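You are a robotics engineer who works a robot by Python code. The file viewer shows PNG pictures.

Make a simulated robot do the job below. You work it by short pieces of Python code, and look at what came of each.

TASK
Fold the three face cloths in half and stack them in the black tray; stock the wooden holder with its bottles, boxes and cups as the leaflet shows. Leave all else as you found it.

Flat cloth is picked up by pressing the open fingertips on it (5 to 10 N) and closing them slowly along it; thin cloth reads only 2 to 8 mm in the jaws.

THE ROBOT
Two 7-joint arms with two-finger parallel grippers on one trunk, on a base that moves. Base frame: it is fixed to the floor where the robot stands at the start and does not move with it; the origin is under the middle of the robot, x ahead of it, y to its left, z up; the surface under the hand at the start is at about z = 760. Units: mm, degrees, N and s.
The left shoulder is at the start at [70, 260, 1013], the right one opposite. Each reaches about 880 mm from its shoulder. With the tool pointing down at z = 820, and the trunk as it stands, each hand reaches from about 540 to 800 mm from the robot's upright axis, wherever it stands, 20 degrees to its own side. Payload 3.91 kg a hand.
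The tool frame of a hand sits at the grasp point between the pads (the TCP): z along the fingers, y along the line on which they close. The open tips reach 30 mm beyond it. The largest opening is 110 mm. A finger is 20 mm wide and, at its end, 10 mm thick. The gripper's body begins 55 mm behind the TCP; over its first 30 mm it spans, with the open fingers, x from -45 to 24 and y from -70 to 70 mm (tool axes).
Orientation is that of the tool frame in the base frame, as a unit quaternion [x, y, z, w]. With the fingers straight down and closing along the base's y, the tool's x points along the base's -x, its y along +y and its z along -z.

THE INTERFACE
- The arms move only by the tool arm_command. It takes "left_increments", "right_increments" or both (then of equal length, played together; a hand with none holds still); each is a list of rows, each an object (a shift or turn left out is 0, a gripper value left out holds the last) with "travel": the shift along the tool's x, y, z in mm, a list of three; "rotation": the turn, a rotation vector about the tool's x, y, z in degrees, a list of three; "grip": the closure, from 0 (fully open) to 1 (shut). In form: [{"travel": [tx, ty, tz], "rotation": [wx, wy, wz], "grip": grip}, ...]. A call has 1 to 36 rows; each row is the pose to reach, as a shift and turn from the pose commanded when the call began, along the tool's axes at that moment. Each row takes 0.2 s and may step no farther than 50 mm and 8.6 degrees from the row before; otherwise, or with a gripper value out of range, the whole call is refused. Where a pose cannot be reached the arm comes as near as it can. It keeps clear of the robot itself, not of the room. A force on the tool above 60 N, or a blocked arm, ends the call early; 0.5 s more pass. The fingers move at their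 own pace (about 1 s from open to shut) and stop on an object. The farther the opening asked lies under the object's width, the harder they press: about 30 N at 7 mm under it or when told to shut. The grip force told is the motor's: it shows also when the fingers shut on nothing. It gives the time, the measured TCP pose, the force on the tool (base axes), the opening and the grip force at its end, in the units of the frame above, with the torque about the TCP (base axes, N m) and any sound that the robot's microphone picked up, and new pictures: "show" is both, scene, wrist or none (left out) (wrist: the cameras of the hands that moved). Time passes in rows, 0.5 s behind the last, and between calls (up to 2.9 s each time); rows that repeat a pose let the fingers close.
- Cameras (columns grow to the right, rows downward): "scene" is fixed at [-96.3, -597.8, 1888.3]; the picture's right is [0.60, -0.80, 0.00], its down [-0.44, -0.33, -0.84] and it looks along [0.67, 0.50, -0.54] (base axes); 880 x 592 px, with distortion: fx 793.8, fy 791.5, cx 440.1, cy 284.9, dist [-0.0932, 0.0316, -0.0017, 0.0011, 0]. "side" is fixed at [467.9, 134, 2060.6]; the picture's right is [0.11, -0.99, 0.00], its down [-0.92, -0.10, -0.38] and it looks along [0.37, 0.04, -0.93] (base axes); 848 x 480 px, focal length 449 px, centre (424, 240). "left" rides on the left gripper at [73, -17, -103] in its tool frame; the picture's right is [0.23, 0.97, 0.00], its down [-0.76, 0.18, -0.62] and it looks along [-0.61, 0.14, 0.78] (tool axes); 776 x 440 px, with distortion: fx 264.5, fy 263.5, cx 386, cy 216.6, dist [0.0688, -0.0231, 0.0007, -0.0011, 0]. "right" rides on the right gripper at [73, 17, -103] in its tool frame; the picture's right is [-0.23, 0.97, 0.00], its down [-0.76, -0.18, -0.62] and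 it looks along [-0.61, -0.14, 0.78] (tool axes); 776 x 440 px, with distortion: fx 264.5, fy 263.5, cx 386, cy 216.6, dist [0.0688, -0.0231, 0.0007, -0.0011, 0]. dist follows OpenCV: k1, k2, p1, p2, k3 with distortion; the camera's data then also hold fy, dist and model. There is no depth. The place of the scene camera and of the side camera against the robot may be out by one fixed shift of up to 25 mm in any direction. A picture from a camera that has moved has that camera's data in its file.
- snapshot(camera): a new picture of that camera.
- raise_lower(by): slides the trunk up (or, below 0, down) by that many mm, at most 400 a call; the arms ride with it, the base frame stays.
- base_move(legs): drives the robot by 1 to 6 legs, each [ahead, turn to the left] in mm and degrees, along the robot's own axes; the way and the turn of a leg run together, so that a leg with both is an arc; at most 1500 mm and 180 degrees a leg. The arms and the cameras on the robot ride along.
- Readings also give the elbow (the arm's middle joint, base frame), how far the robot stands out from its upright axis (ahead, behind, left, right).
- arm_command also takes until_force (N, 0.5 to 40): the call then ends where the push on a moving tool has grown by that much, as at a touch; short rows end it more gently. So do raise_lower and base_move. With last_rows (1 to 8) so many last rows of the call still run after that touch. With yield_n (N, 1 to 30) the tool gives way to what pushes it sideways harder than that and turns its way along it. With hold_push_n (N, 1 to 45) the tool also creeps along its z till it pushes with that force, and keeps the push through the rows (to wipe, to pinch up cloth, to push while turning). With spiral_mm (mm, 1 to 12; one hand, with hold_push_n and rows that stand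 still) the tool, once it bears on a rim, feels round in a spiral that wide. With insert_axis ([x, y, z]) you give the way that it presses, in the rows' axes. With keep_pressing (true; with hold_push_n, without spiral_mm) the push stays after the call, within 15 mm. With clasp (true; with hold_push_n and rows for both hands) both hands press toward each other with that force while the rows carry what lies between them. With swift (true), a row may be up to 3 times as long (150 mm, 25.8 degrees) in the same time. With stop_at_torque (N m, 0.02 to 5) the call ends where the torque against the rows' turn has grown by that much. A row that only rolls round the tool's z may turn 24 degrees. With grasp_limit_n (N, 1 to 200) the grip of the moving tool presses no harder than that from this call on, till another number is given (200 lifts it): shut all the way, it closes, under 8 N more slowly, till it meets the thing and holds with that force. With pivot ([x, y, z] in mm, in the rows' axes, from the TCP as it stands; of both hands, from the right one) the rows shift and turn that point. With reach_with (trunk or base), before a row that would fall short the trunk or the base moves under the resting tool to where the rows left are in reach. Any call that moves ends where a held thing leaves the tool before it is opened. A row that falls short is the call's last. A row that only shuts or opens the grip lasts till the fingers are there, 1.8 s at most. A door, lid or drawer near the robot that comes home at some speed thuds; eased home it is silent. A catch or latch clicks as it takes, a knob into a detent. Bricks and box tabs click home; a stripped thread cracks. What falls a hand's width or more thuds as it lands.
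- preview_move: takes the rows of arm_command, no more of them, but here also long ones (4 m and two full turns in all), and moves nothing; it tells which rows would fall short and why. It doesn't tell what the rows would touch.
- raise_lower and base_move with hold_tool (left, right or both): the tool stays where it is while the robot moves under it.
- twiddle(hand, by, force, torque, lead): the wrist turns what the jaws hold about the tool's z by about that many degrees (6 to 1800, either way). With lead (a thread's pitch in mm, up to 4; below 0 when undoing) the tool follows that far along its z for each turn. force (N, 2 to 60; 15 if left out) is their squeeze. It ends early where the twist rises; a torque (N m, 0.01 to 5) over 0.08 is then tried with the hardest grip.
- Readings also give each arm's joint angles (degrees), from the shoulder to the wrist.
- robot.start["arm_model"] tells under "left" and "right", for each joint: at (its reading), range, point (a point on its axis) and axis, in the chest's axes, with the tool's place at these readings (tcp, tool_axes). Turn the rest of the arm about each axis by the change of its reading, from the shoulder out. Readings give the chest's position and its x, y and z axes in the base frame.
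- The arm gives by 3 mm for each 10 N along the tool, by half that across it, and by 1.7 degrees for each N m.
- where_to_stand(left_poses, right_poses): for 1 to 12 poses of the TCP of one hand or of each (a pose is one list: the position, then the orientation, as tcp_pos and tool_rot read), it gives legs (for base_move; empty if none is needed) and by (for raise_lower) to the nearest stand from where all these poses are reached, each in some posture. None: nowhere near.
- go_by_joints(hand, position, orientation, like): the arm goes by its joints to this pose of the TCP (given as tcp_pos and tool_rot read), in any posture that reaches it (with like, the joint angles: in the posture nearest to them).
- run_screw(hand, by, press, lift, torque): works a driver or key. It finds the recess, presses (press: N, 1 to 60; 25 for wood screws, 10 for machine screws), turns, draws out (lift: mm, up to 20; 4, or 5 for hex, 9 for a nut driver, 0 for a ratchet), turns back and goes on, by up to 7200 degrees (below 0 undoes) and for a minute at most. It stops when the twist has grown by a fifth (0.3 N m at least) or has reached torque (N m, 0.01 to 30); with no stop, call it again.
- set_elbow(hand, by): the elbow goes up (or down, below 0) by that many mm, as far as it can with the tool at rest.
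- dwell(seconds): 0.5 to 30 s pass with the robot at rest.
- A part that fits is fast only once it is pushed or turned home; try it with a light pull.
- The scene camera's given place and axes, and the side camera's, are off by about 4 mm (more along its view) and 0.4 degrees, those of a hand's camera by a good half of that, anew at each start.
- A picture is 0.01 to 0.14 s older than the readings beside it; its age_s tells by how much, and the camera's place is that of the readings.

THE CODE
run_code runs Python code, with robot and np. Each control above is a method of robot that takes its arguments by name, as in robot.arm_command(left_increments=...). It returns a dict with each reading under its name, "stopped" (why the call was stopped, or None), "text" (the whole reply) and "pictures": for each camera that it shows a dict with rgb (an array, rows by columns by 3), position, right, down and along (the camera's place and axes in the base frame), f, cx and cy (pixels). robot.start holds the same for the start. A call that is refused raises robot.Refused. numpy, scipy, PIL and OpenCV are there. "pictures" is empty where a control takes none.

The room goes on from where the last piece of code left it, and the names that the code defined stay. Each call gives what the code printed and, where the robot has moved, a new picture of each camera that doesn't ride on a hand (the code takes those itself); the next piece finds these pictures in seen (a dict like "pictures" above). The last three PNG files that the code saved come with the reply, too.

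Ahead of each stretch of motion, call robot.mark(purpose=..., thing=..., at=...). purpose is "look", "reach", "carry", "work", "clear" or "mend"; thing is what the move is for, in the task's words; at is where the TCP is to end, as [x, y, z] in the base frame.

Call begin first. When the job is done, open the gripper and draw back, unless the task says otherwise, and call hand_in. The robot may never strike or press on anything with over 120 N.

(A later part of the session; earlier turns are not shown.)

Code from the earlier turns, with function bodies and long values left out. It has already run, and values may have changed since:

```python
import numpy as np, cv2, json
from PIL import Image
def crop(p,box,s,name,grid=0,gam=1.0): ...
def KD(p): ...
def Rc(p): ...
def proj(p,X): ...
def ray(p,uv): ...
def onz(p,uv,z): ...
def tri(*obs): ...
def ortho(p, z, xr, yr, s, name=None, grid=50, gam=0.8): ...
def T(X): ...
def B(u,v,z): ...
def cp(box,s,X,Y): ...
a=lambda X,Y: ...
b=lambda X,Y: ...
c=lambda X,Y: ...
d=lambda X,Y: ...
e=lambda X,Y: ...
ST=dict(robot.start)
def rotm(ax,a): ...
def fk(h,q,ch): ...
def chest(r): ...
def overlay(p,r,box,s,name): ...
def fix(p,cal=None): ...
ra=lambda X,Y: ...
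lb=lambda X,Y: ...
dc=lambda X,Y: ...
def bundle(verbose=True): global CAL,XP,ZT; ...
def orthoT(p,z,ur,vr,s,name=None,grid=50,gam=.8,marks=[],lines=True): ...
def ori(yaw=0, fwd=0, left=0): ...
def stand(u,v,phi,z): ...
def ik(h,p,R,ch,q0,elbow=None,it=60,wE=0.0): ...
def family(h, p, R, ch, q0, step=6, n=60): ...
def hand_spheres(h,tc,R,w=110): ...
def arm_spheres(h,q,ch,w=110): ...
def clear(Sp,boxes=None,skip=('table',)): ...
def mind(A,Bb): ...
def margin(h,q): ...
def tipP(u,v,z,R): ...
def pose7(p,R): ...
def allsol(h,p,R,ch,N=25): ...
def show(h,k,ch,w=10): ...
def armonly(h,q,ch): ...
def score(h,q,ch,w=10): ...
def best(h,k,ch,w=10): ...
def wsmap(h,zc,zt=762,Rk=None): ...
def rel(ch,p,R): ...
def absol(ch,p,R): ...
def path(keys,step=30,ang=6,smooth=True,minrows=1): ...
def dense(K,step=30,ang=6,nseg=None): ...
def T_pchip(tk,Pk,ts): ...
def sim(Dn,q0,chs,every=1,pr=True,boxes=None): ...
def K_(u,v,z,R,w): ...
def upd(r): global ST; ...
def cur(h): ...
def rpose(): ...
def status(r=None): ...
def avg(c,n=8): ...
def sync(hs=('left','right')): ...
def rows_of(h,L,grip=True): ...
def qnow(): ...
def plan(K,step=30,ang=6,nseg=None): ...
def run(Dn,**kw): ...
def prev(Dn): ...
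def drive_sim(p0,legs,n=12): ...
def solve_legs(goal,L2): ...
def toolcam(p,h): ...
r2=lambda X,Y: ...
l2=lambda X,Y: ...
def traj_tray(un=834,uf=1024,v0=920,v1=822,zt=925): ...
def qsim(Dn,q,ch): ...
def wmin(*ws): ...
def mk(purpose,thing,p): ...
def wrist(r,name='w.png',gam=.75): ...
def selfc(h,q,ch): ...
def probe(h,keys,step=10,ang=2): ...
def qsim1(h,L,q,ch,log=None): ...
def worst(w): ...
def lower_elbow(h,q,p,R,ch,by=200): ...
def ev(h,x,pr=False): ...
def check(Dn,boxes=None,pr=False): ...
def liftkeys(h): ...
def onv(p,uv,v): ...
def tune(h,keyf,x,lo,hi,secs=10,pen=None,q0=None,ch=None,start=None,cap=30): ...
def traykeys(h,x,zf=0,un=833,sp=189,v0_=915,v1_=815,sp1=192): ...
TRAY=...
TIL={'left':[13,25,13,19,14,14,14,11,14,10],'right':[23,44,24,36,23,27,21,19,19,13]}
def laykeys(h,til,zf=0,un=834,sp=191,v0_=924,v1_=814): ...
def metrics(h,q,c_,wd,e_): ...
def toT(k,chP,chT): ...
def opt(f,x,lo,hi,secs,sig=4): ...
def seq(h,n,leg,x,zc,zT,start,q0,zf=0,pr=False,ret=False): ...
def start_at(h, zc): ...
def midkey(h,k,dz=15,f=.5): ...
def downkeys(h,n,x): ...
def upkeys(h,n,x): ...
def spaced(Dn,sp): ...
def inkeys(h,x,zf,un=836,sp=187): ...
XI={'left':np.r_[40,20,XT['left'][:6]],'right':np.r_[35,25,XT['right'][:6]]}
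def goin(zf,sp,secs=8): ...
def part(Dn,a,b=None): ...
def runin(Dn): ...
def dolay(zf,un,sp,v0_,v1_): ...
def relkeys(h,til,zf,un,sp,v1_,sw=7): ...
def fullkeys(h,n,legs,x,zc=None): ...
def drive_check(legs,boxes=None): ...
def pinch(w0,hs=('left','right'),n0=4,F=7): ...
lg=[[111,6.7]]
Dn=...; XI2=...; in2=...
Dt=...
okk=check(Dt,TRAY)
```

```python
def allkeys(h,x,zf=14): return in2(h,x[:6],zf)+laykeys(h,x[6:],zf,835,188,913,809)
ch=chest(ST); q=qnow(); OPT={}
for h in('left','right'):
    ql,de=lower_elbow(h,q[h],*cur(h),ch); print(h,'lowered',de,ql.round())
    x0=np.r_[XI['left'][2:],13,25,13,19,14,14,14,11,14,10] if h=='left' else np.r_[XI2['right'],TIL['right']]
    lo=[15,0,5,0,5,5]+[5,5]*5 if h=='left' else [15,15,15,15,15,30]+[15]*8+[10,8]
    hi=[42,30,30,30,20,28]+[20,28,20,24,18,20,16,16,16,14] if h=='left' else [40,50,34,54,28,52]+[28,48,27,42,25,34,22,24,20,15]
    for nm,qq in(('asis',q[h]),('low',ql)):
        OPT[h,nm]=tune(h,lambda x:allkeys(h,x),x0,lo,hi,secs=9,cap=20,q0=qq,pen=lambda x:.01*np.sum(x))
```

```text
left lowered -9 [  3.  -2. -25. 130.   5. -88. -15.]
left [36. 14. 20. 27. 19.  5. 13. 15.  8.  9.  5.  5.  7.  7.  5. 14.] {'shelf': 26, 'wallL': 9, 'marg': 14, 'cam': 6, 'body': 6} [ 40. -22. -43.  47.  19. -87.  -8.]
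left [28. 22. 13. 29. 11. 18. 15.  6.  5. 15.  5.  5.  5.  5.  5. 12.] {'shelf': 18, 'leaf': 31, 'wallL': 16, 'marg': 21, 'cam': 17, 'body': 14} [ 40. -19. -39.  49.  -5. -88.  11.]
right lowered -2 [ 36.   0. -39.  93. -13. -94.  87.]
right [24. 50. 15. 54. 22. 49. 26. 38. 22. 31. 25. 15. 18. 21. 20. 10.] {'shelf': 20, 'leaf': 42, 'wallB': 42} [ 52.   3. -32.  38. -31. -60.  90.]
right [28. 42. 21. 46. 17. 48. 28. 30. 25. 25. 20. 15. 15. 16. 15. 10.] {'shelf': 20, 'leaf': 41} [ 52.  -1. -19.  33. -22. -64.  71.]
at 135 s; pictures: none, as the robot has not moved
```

```python
r=upd(robot.set_elbow(hand='left',by=-10)); sync(); status()
x0=np.r_[XI['left'][2:],13,25,13,19,14,14,14,11,14,10]
XL=tune('left',lambda x:allkeys('left',x),x0,[15,0,8,0,10,5]+[12,5,13,5,13,5,13,5,13,5],[42,30,30,30,20,28]+[20,28,20,24,18,20,16,16,16,14],secs=12,cap=20,pen=lambda x:.005*np.sum(x))
XR=OPT['right','asis']; XX={'left':XL,'right':XR}
Dt=plan({h:allkeys(h,XX[h])+relkeys(h,XX[h],14,835,188,807)[3:] for h in('left','right')},nseg=[3,4,2,2,2,2,2,1,1,1,2])
okk=check(Dt,TRAY)
```

```text
t 135.5 stopped None robot (np.float64(319.5), np.float64(521.8), 35.4) trunk 1282.2 out [650.0, 280.0, 350.0, 330.0]
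  left tcp [652.5 854.  959. ] tip [673.4 857.7 937.7] z [ 0.69  0.12 -0.71] w 4.1 gf 29.8 F [ 3.3  0.1 -0.5] q [  6   4 -34 129  18 -88 -18] E [275. 818. 909.] wallL 82.0
  right tcp [842.4 847.7 957.3] tip [857.1 857.4 933. ] z [ 0.49  0.32 -0.81] w 4.1 gf 29.9 F [-3.1  1.7  1.8] q [ 36  -2 -34  92 -32 -94 101] E [709. 512. 992.] shelf 51.0
left [27. 21. 18. 30. 18.  5. 20. 22. 13.  6. 13.  5. 13.  5. 13. 10.] {'shelf': 40, 'wallL': 4, 'marg': 29, 'cam': 4, 'body': 4} [ 34. -16. -40.  61.   4. -85.   3.]
sim left 22 rows [ 35  -7 -57  81  11 -92  10] {'wallL': 3, 'marg': 29, 'cam': 4, 'body': 3, 'rimN': 31.0, 'rimR': 9.0, 'holder': 37.0}
sim right 22 rows [ 42  13 -39  72 -29 -65 100] {'shelf': 17, 'rimF': 39.0, 'rimR': 8.0}
arms 9
preview: left hand would fall short: row 3 (row 3: the arm would meet the robot's body; short by 15.0 mm and 5.0 degrees; the last pose is in reach with the trunk moved by 50.0 mm; with reach_with the robot looks for a place from which the rows are in reach)
at 136 s; pictures: scene, side
```

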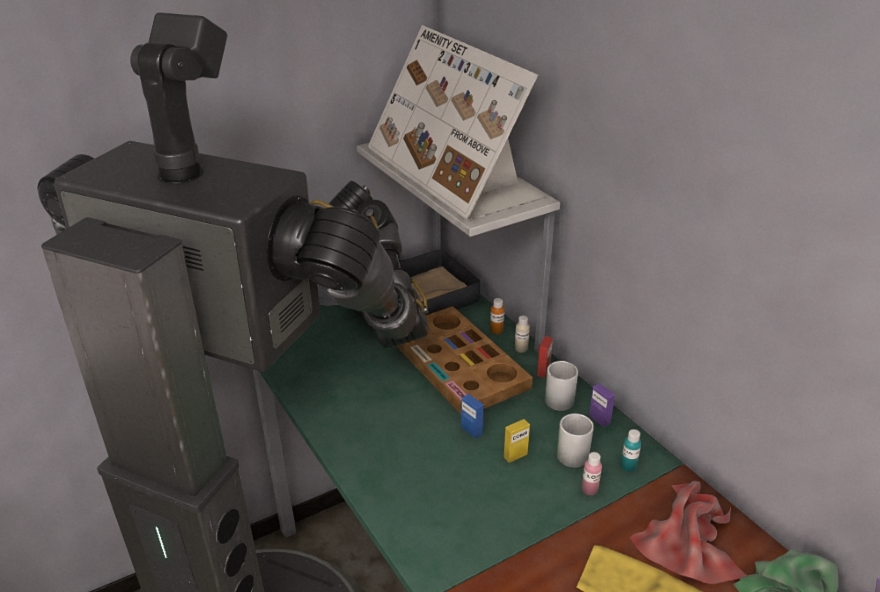

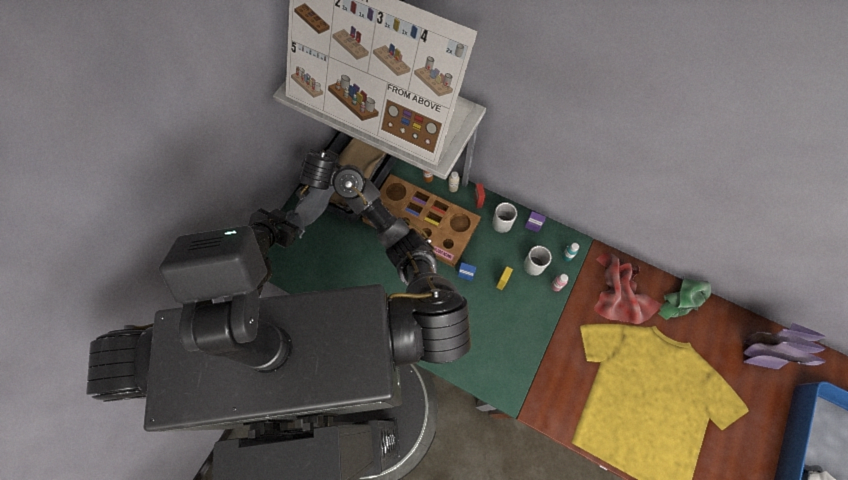

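```python
_m=metrics
def metrics(h,q,c_,wd,e_):
    cl,Sp=_m(h,q,c_,wd,e_); cl['body']=22+(cl['body']-15)*.3; return cl,Sp
for trial in range(3):
    x0=np.r_[40,8,22,12,18,14,15,14,14,12,14,12,14,11,14,10]
    XL=tune('left',lambda x:allkeys('left',x),x0,[15,0,8,0,10,5]+[12,5,13,5,13,5,13,5,13,5],[42,30,30,30,20,28]+[20,28,20,24,18,20,16,16,16,14],secs=7,cap=22,pen=lambda x:.005*np.sum(x))
    XX={'left':XL,'right':XR}
    Dt=plan({h:allkeys(h,XX[h])+relkeys(h,XX[h],14,835,188,807)[3:] for h in('left','right')},nseg=[4,6,3,3,3,4,3,2,2,2,3])
    if check(Dt,TRAY): break
```

```text
left [36.  2. 28.  6. 17.  5. 14.  6. 13.  5. 13.  7. 13.  8. 13. 14.] {'shelf': 29, 'wallL': 21, 'marg': 23, 'cam': 17, 'body': 17} [ 34. -19. -46.  57.  30. -83. -16.]
sim left 35 rows [ 35  -9 -62  78  38 -92 -11] {'shelf': 29, 'wallL': 21, 'marg': 23, 'cam': 16, 'body': 16, 'rimN': 30.0, 'rimR': 8.0, 'holder': 37.0}
sim right 35 rows [ 42  13 -38  72 -28 -66  99] {'shelf': 18, 'body': 36, 'rimF': 39.0, 'rimR': 8.0}
arms 9
preview: left hand would fall short: row 19 (row 19: the arm would meet the robot's body; short by 13.0 mm and 0.0 degrees; the last pose is in reach with the trunk moved by 50.0 mm; with reach_with the robot looks for a place from which the rows are in reach)
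left [38.  0. 25.  6. 18.  6. 13.  5. 13.  5. 13.  6. 13. 12. 13. 14.] {'shelf': 27, 'wallL': 23, 'marg': 23, 'cam': 18, 'body': 17} [ 34. -19. -46.  57.  30. -83. -17.]
sim left 35 rows [ 35 -10 -62  78  39 -92 -12] {'shelf': 27, 'wallL': 23, 'marg': 22, 'cam': 18, 'body': 16, 'rimN': 30.0, 'rimR': 8.0, 'holder': 37.0}
sim right 35 rows [ 42  13 -38  72 -28 -66  99] {'shelf': 18, 'body': 36, 'rimF': 39.0, 'rimR': 8.0}
arms 9
preview: left hand would fall short: row 18 (row 18: the arm would meet the robot's body; short by 6.0 mm and 0.0 degrees; the last pose is in reach with the trunk moved by 50.0 mm; with reach_with the robot looks for a place from which the rows are in reach)
left [36.  2. 25.  4. 18.  5. 15.  6. 13.  5. 13.  5. 13.  8. 13. 14.] {'shelf': 34, 'wallL': 19, 'marg': 23, 'cam': 19, 'body': 17} [ 34. -19. -46.  57.  30. -83. -16.]
sim left 35 rows [ 35  -9 -62  78  38 -92 -12] {'shelf': 34, 'wallL': 19, 'marg': 23, 'cam': 18, 'body': 16, 'rimN': 30.0, 'rimR': 8.0, 'holder': 37.0}
sim right 35 rows [ 42  13 -38  72 -28 -66  99] {'shelf': 18, 'body': 36, 'rimF': 39.0, 'rimR': 8.0}
arms 9
preview: left hand would fall short: row 19 (row 19: the arm would meet the robot's body; short by 12.0 mm and 1.0 degrees; the last pose is in reach with the trunk moved by 50.0 mm; with reach_with the robot looks for a place from which the rows are in reach)
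at 136 s; pictures: scene, side
```

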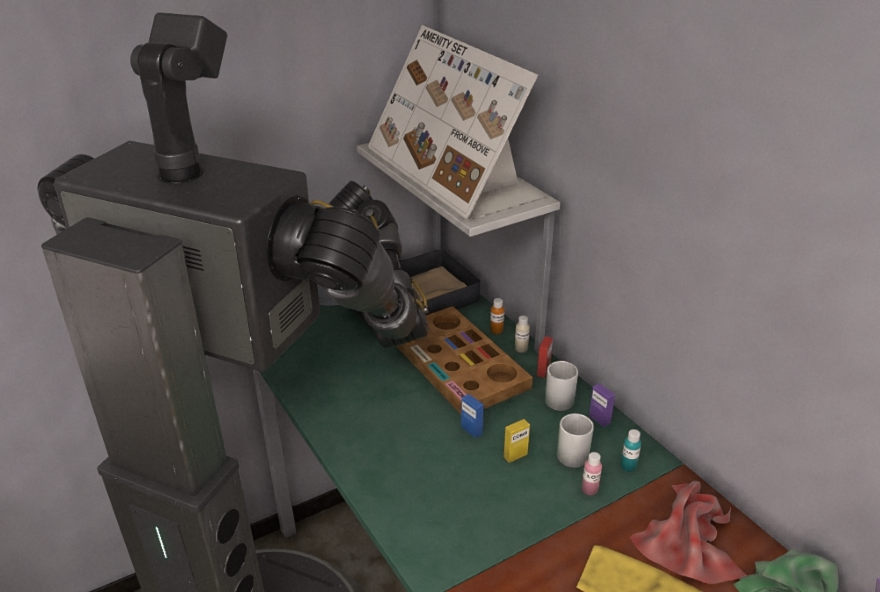

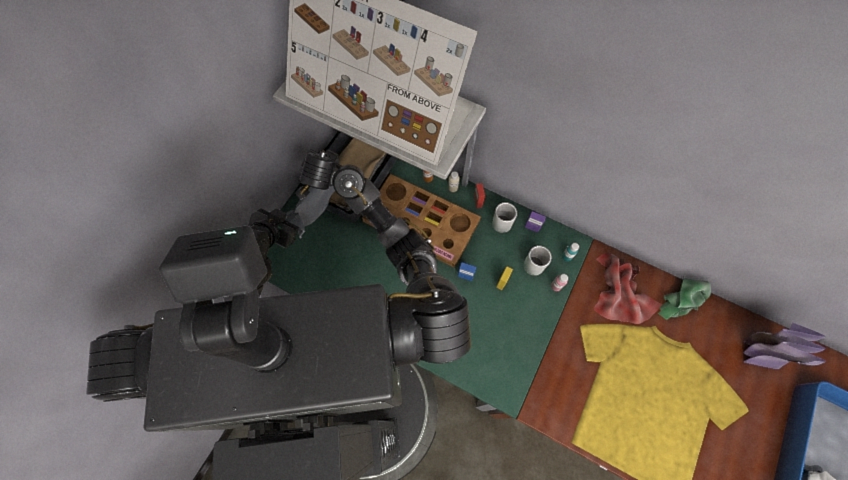

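```python
XL=np.r_[37,2,24,8,17,8,14,8,13,8,13,8,13,10,13,12]; XX={'left':XL,'right':XR}
Dn=spaced(plan({h:in2(h,XX[h][:6]) for h in('left','right')},step=20,ang=5),187)
if check(Dn,TRAY):
    r=run(Dn,show='wrist'); W7=wrist(r,gam=.6)
    ch=chest(ST); q=qnow()
    for qq in family('left',*cur('left'),ch,q['left'],step=14,n=8): print('   ',qq.round().astype(int),T(fk('left',qq,ch)[0][3]).round(),selfc('left',qq,ch))
    Dn=plan({h:laykeys(h,XX[h][6:],14,835,188,913,809) for h in('left','right')},step=14,ang=3.5); check(Dn,TRAY)
```

```text
sim left 15 rows [ 39 -12 -29  74  22 -97 -26] {'shelf': 38, 'wallL': 26, 'cam': 13, 'body': 20}
sim right 15 rows [ 47   5 -24  53 -31 -33  92] {'shelf': 19, 'body': 35}
arms 44
preview: every row is in reach
t 140.5 stopped None robot (np.float64(319.4), np.float64(521.6), 35.4) trunk 1282.2 out [810.0, 280.0, 330.0, 350.0]
  left tcp [825.3 911.1 929.7] tip [834.  915.1 901.3] z [ 0.29  0.13 -0.95] w 4.1 gf 29.7 F [ 0.5 -0.   0.1] q [ 39 -12 -30  74  27 -97 -30] E [ 484.  841. 1013.] wallL 26.0
  right tcp [1012.4  892.7  919.3] tip [1022.2  914.9  901.7] z [ 0.33  0.74 -0.59] w 4.1 gf 30.1 F [-0.1  2.9  0.6] q [ 47   5 -23  53 -31 -33  91] E [ 778.  502. 1043.] shelf 31.0
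  >> ["left joints allow a turn about the tool's z of: [230.0, -90.0]", "right joints allow a turn about the tool's z of: [120.0, -360.0]"]
    [ 43 -13  -9  67 -59 -96  38] [ 500.  855. 1034.] (20, 9.0)
    [ 41 -13 -11  70 -49 -96  29] [ 494.  850. 1026.] (11, 6.0)
    [ 40 -13 -13  72 -38 -96  20] [ 488.  846. 1019.] (3, 4.0)
    [ 39 -13 -15  74 -27 -96  11] [ 484.  844. 1014.] (-4, 3.0)
    [ 38 -13 -18  75 -17 -97   3] [ 481.  842. 1011.] (-10, 2.0)
    [ 38 -12 -21  76  -6 -97  -5] [ 479.  842. 1009.] (-14, 2.0)
    [ 38 -12 -24  76   5 -97 -13] [ 479.  842. 1009.] (-15, 1.0)
    [ 38 -12 -27  75  16 -97 -21] [ 481.  841. 1010.] (-14, 2.0)
    [ 39 -12 -29  74  27 -96 -30] [ 484.  841. 1014.] (-10, 2.0)
    [ 40 -13 -32  72  38 -96 -38] [ 489.  839. 1018.] (-4, 2.0)
    [ 41 -13 -33  70  48 -96 -47] [ 496.  837. 1024.] (4, 2.0)
    [ 42 -15 -34  67  58 -96 -56] [ 504.  833. 1032.] (13, 2.0)
    [ 44 -16 -34  64  68 -94 -65] [ 513.  826. 1040.] (23, 1.0)
    [ 45 -19 -31  61  76 -92 -75] [ 522.  817. 1050.] (32, -0.0)
    [ 46 -22 -27  58  82 -88 -84] [ 532.  804. 1061.] (42, -2.0)
sim left 18 rows [ 34 -19 -43  57  31 -83 -20] {'shelf': 31, 'wallL': 27, 'marg': 21, 'cam': 18, 'body': 16, 'rimN': 30.0, 'rimR': 16.0}
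sim right 18 rows [ 51   3 -32  39 -30 -61  89] {'shelf': 22, 'rimF': 39.0, 'rimR': 17.0}
arms 9
preview: every row is in reach
at 141 s; pictures: scene, side, w.png
```

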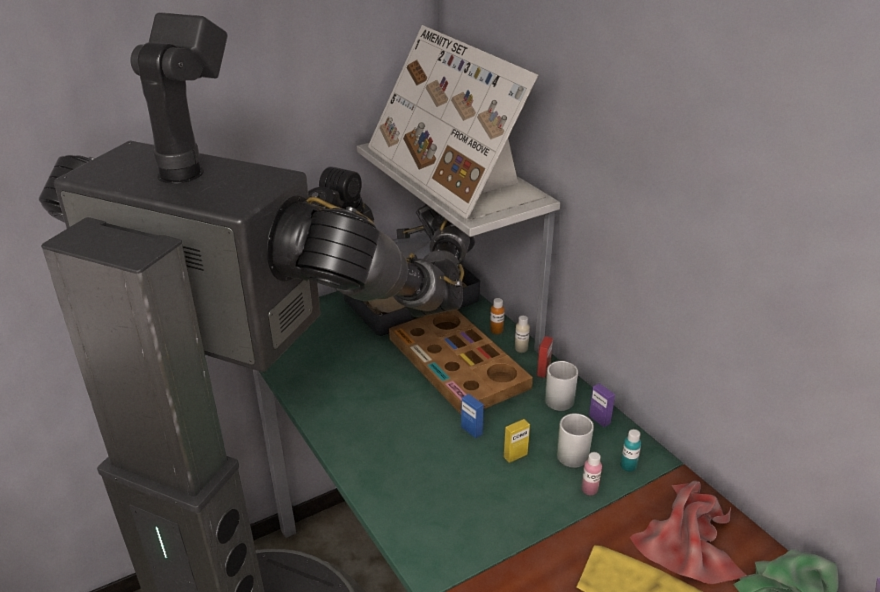

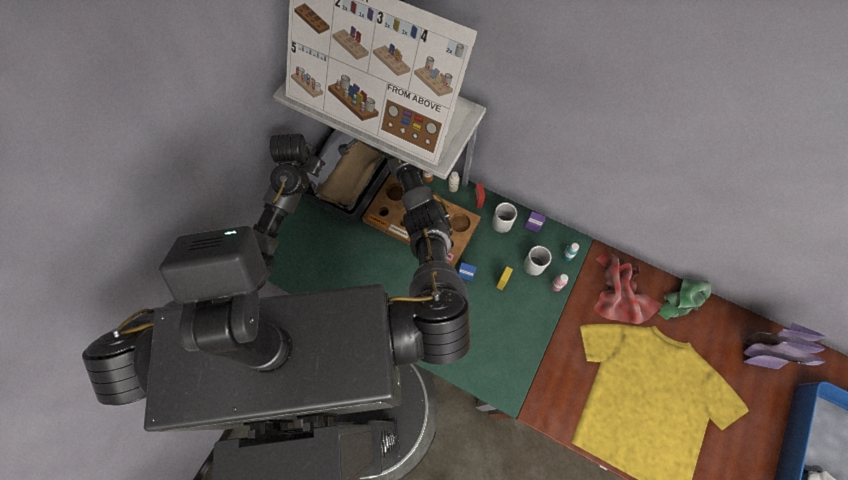

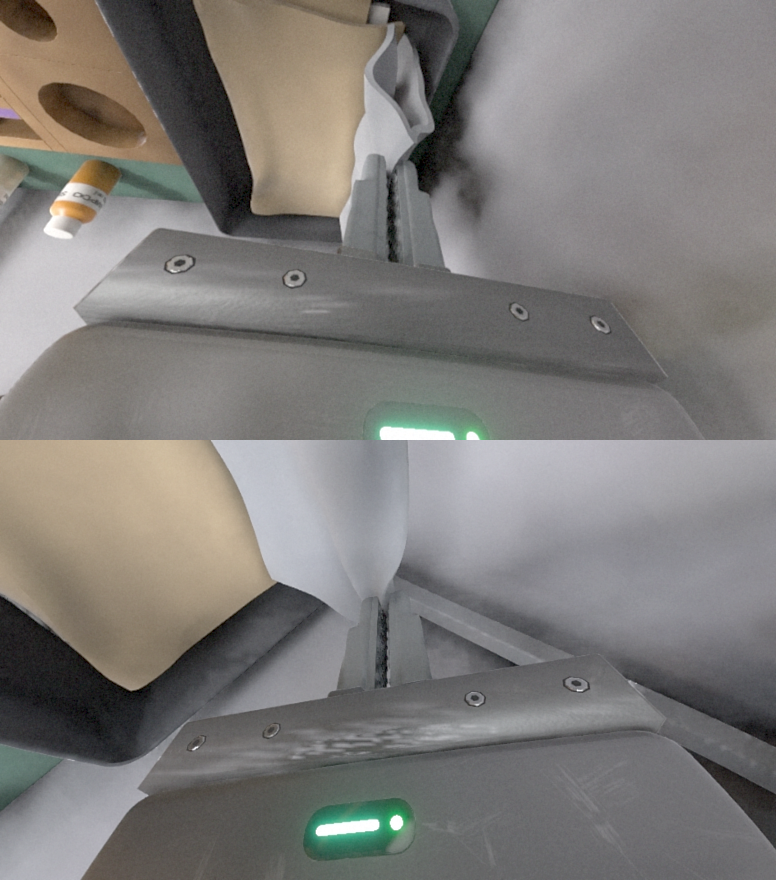

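```python
L9=avg('left',6)
crop(L9,(270,0,510,200),5,'a.png',gam=.7)
Lf=fix(L9); print([T(onz(Lf,uv,790)) for uv in((389,25),(402,33),(365,70))], [T(onz(Lf,uv,773)) for uv in((370,8),(404,25),(368,22))])
```

```text
[array([806. , 918.6, 790. ]), array([808.7, 928.8, 790. ]), array([839.2, 907.6, 790. ])] [array([805.3, 905.7, 773. ]), array([809.8, 932.4, 773. ]), array([813.8, 905.8, 773. ])]
at 141 s; pictures: a.png
```

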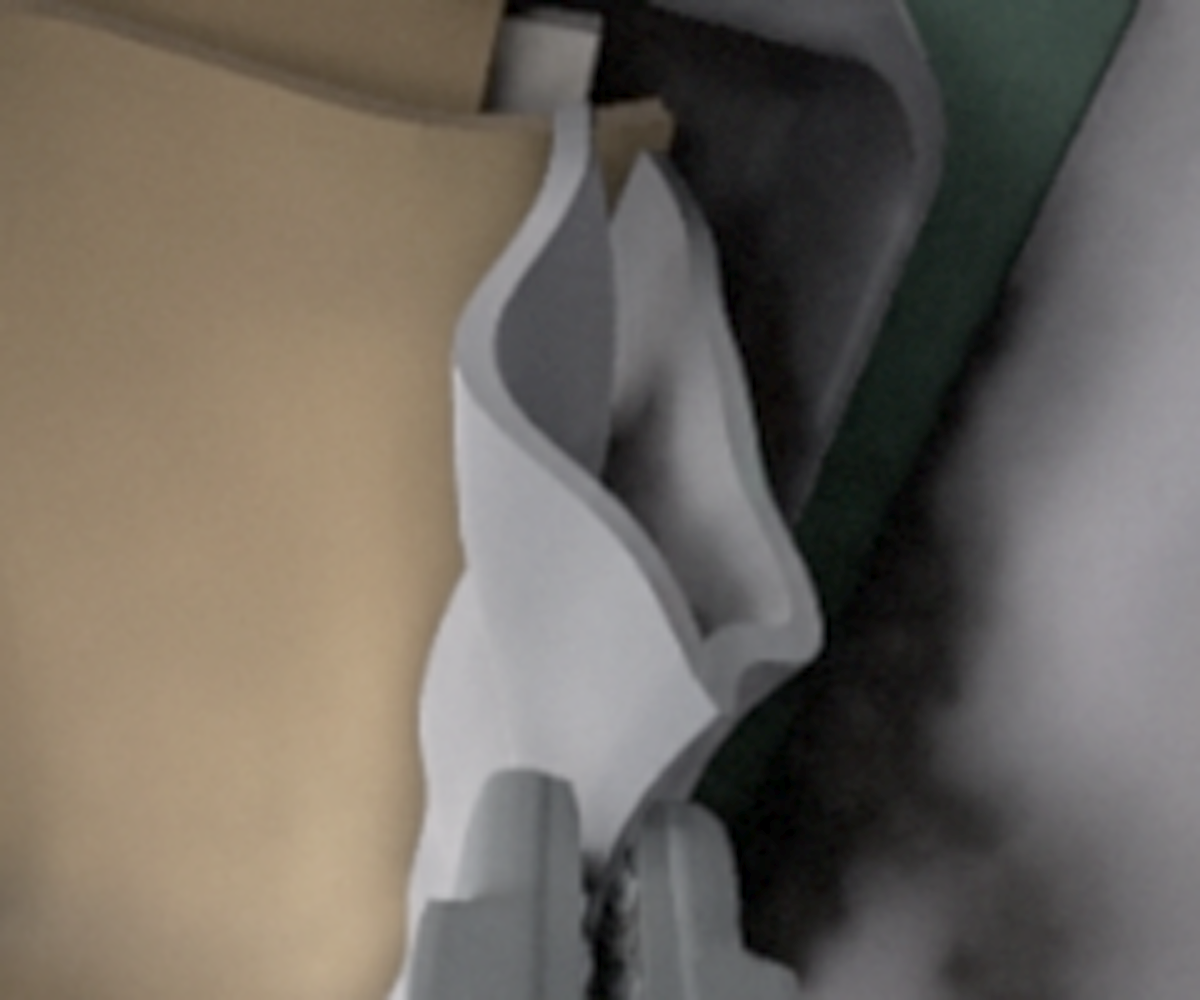

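```python
def laykeys2(h,til,un=835,sp=188):
    u_=un if h=='left' else un+sp
    pts_=[(913,885),(889,865),(857,837),(833,810),(821,795)]
    return [K_(u_,v_,z_,ori(0,*t_),0) for (v_,z_),t_ in zip(pts_,np.reshape(til,(5,2)))]
TL={'left':[13,8,13,8,13,8,13,10,13,12],'right':XR[6:]}
TL['right']=tune('right',lambda x:laykeys2('right',x),TL['right'],[15]*8+[10,8],[28,48,27,42,25,34,21,24,19,17],secs=6,cap=20,pen=lambda x:.01*np.sum(x))
Dn=plan({h:laykeys2(h,TL[h]) for h in('left','right')},step=14,ang=3.5)
if check(Dn,TRAY):
    r=run(Dn,show='wrist'); W8=wrist(r,gam=.6)
```

```text
right [28. 36. 24. 28. 25. 15. 19. 16. 19. 12.] {'shelf': 20, 'leaf': 41} [ 52.   2. -30.  36. -29. -58.  86.]
sim left 17 rows [ 34 -19 -42  57  30 -83 -20] {'shelf': 28, 'wallL': 27, 'marg': 23, 'cam': 18, 'body': 17, 'rimN': 31.0, 'rimR': 28.0}
sim right 17 rows [ 52   2 -30  36 -29 -58  86] {'shelf': 20, 'rimR': 28.0}
arms 9
preview: every row is in reach
t 145.8 stopped None robot (np.float64(319.4), np.float64(521.7), 35.4) trunk 1281.8 out [760.0, 280.0, 330.0, 330.0]
  left tcp [827.6 815.1 824. ] tip [834.4 821.3 795.4] z [ 0.23  0.21 -0.95] w 4.1 gf 29.7 F [0.6 0.8 0.8] q [ 36 -14 -41  61  -6 -85  14] E [ 476.  817. 1001.] shelf 95.0
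  right tcp [1014.3  814.9  823. ] tip [1024.1  821.2  795.3] z [ 0.33  0.21 -0.92] w 4.1 gf 29.9 F [-1.1  1.6  1.7] q [ 52   2 -30  36 -30 -58  87] E [ 784.  533. 1073.] shelf 19.0
  >> ["left joints allow a turn about the tool's z of: [310.0, 0.0]", "right joints allow a turn about the tool's z of: [150.0, -360.0]"]
at 146 s; pictures: scene, side, w.png
```

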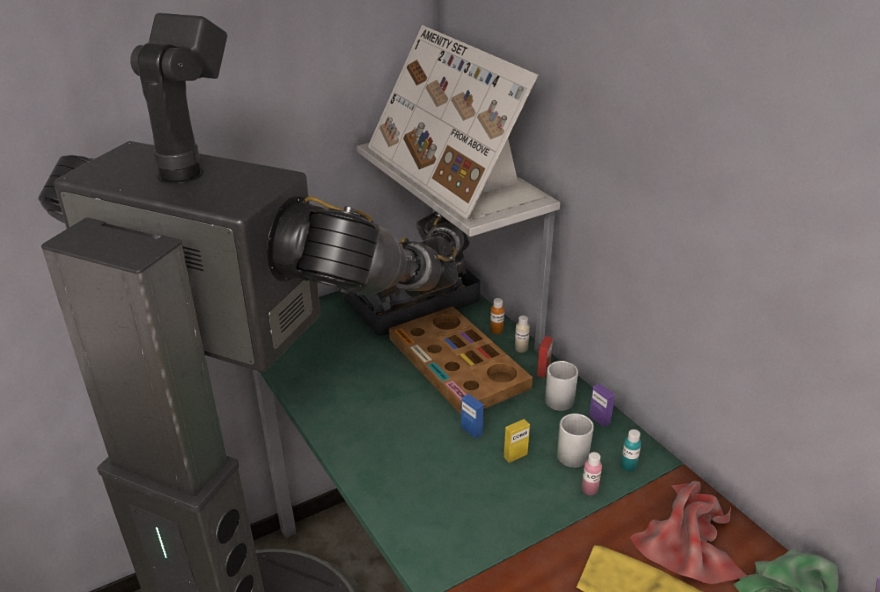

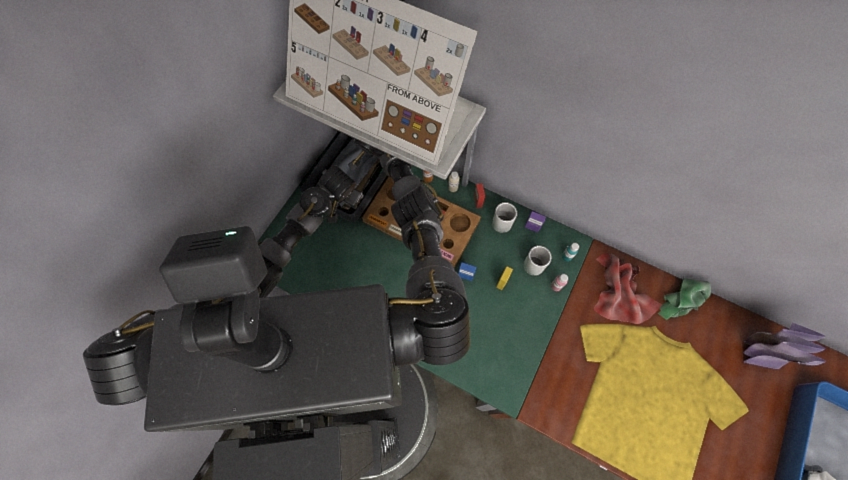

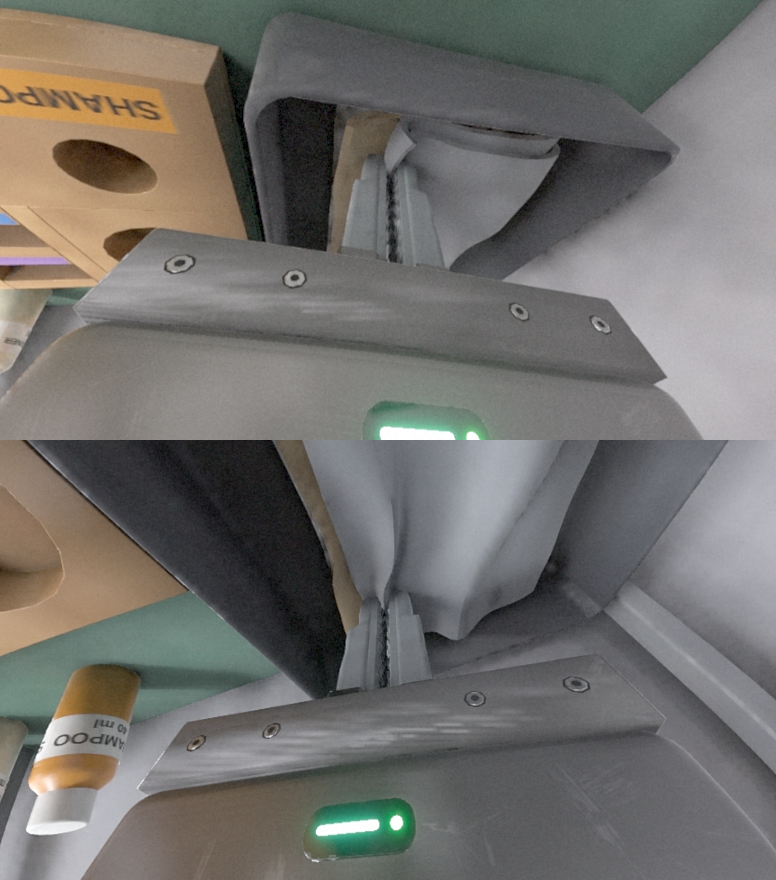

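```python
L9=avg('left',6); R9=avg('right',6)
crop(L9,(320,90,600,290),4.5,'a.png',gam=.7)
crop(R9,(270,0,620,240),3.6,'b.png',gam=.7)
A=[orthoT(p,785,(760,1110),(740,1000),2.2,gam=.6) for p in(L9,R9)]
Image.fromarray(np.hstack(A)).save('c.png')
```

```text
at 146 s; pictures: a.png, b.png, c.png
```

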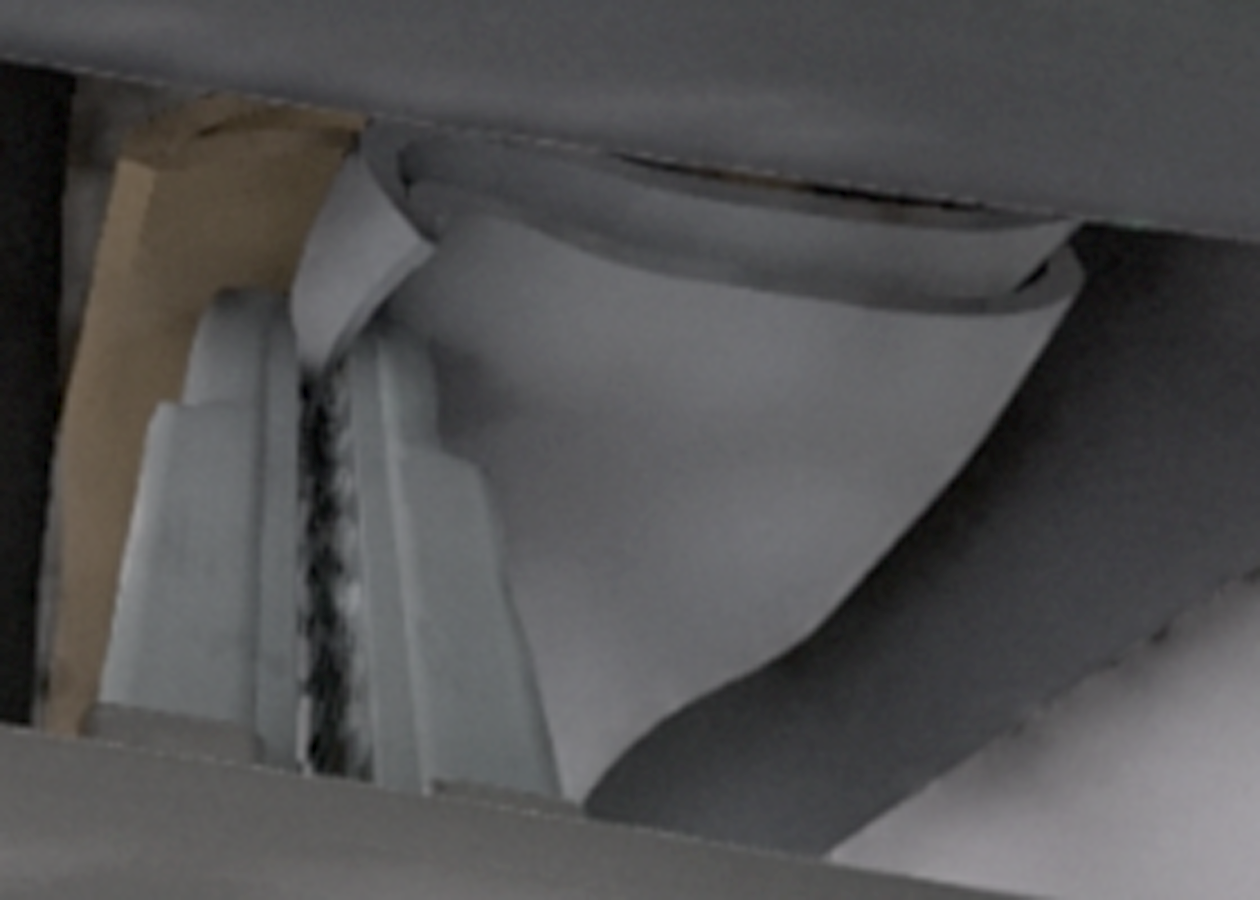

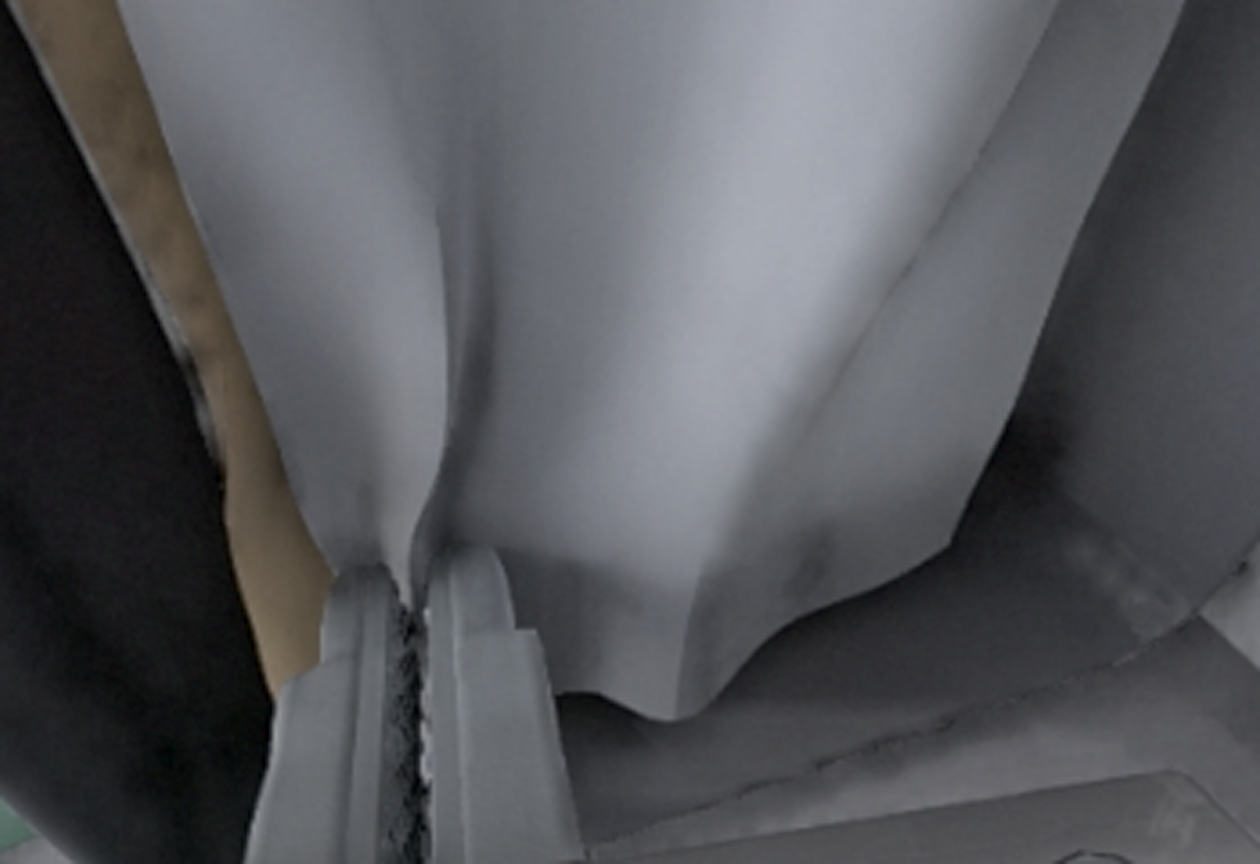

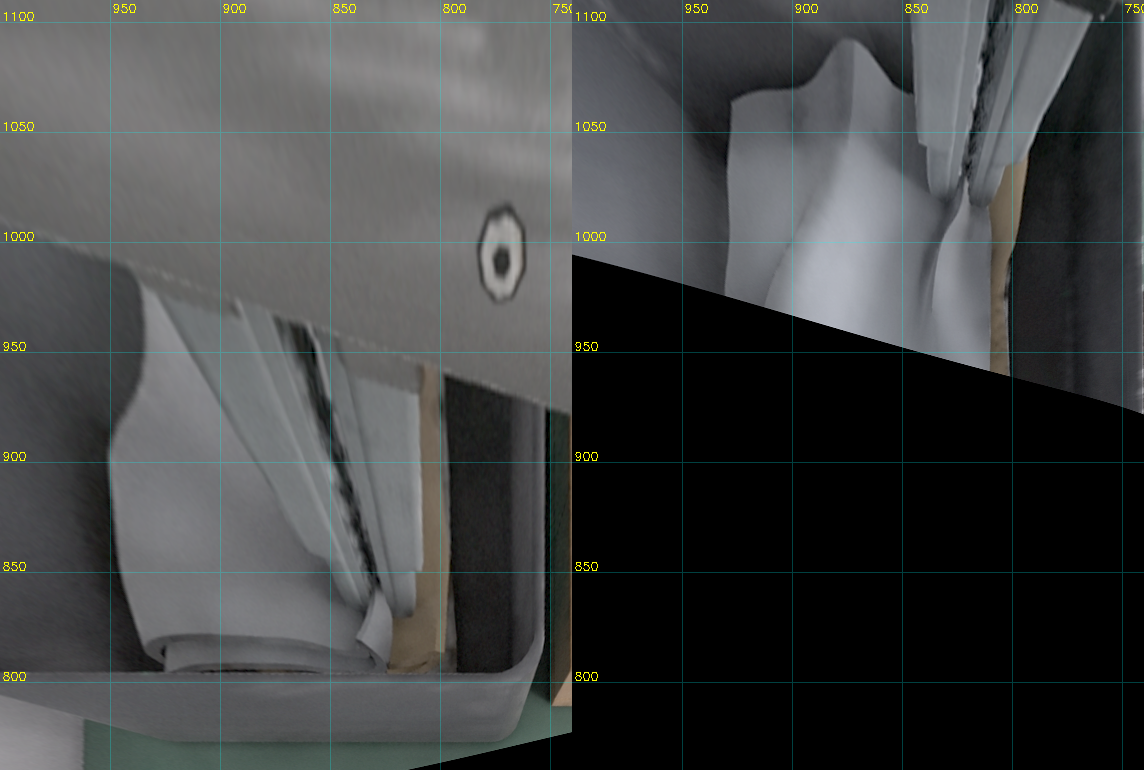

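```python
Dn=plan({'left':[K_(834,812,795,ori(0,13,12),0)],'right':[K_(1024,807,795,ori(0,19,12),0)]},nseg=[3])
if check(Dn,TRAY):
    r=run(Dn,show='wrist'); W8=wrist(r,gam=.6)
    A=[orthoT(W8[h],785,(760,1110),(740,1000),2.2,gam=.6) for h in('left','right')]
    Image.fromarray(np.hstack(A)).save('c.png')
```

```text
sim left 3 rows [ 36 -14 -42  61  -6 -85  14] {'marg': 36, 'body': 21, 'rimN': 30.0, 'rimR': 20.0}
sim right 3 rows [ 51   4 -29  40 -32 -60  89] {'shelf': 20, 'rimF': 39.0, 'rimR': 15.0}
arms 22
preview: every row is in reach
t 146.9 stopped None robot (np.float64(319.4), np.float64(521.7), 35.4) trunk 1282.4 out [760.0, 280.0, 330.0, 350.0]
  left tcp [826.6 806.3 823.5] tip [833.4 812.4 794.9] z [ 0.23  0.2  -0.95] w 4.1 gf 30.1 F [1.7 0.7 0.7] q [ 36 -14 -42  61 -12 -85  20] E [ 477.  818. 1003.] wallL 95.0
  right tcp [1014.4  800.8  823.1] tip [1024.1  807.1  795.4] z [ 0.32  0.21 -0.92] w 4.1 gf 30.2 F [-1.   1.7  2.9] q [ 50   4 -29  41 -32 -60  89] E [ 785.  518. 1061.] shelf 26.0
  >> ["left joints allow a turn about the tool's z of: [310.0, 0.0]", "right joints allow a turn about the tool's z of: [150.0, -360.0]"]
at 147 s; pictures: scene, side, w.png, c.png
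```

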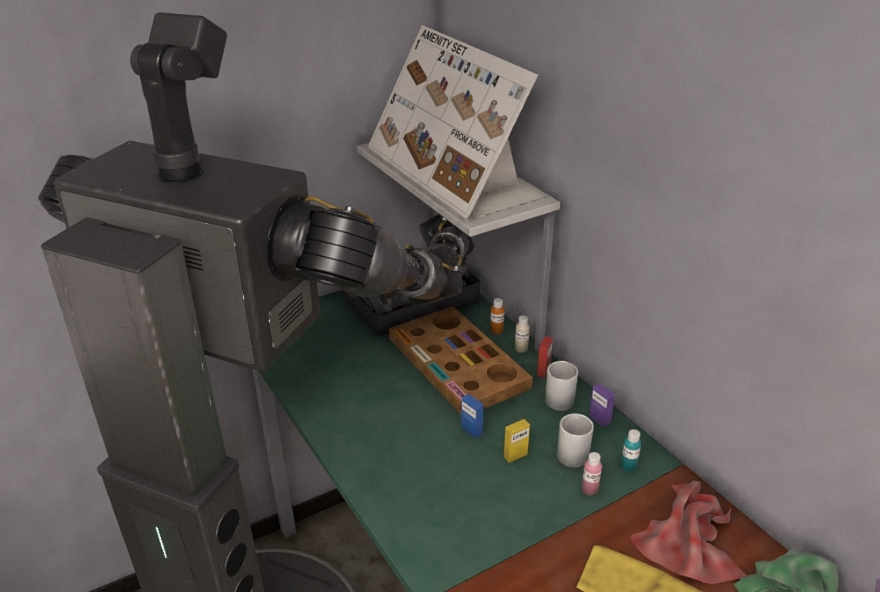

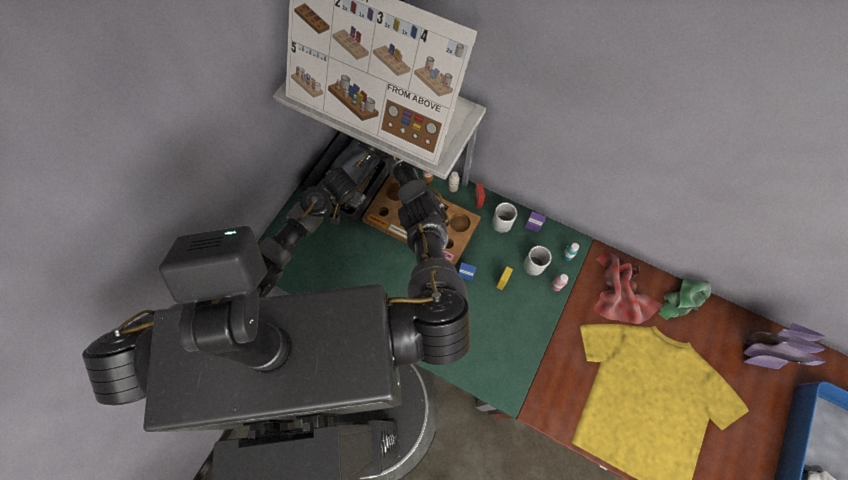

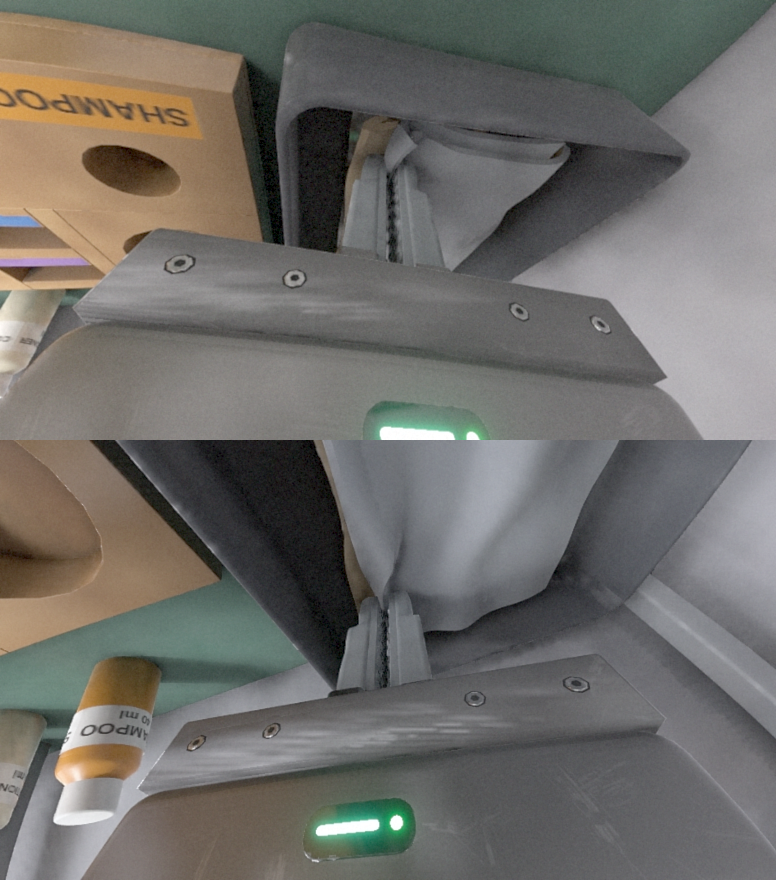

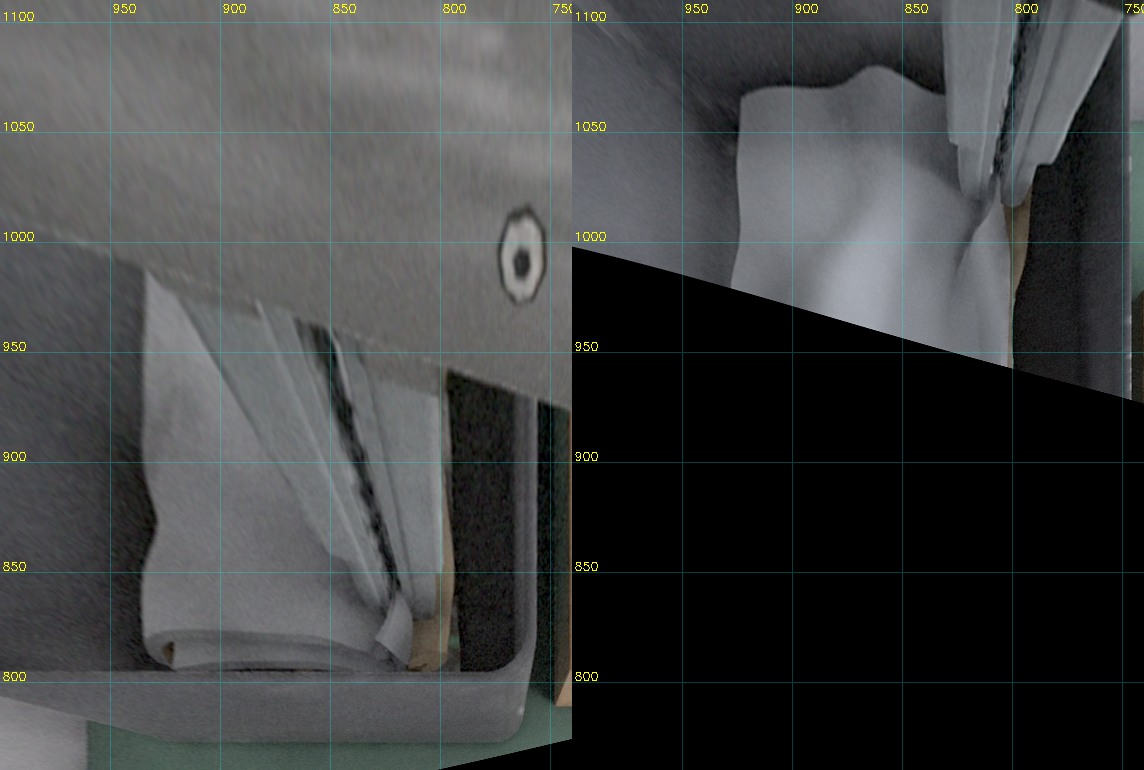

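```python
Dn=plan({'left':relkeys('left',[0,0],16,834,190,812,9)[1:],'right':relkeys('right',[19,12],17,834,190,807,6)[1:]},nseg=[2,2,2,2,2])
if check(Dn,TRAY):
    mk('clear','grey face cloth',Dn['right'][-1][0])
    r=run(Dn,show='wrist'); W9=wrist(r,gam=.6)
    WC={h:avg(h,5) for h in('left','right')}
```

```text
sim left 10 rows [ 35  -7 -51  81 -11 -92  26] {'marg': 36, 'body': 21, 'rimN': 30.0, 'rimR': 11.0}
sim right 10 rows [ 41  13 -35  72 -29 -65  97] {'shelf': 25, 'rimF': 38.0, 'rimR': 7.0}
arms 16
preview: every row is in reach
t 150.1 stopped None robot (np.float64(319.4), np.float64(521.7), 35.4) trunk 1282.4 out [740.0, 280.0, 320.0, 410.0]
  left tcp [807.1 801.1 882.7] tip [818.2 810.1 856.3] z [ 0.37  0.3  -0.88] w 26.2 gf 0.1 F [0.2 0.3 0.1] q [ 35  -7 -48  81 -22 -92  36] E [454. 848. 990.] wallL 66.0
  right tcp [994.8 793.8 880.5] tip [1009.8  804.5  856.9] z [ 0.5   0.36 -0.79] w 25.2 gf 0.0 F [-0.1  2.   1.4] q [ 41  13 -35  72 -29 -64  98] E [ 781.  446. 1018.] shelf 34.0
  >> ["left joints allow a turn about the tool's z of: [330.0, -180.0]", "right joints allow a turn about the tool's z of: [150.0, -360.0]"]
at 150 s; pictures: scene, side, w.png
```

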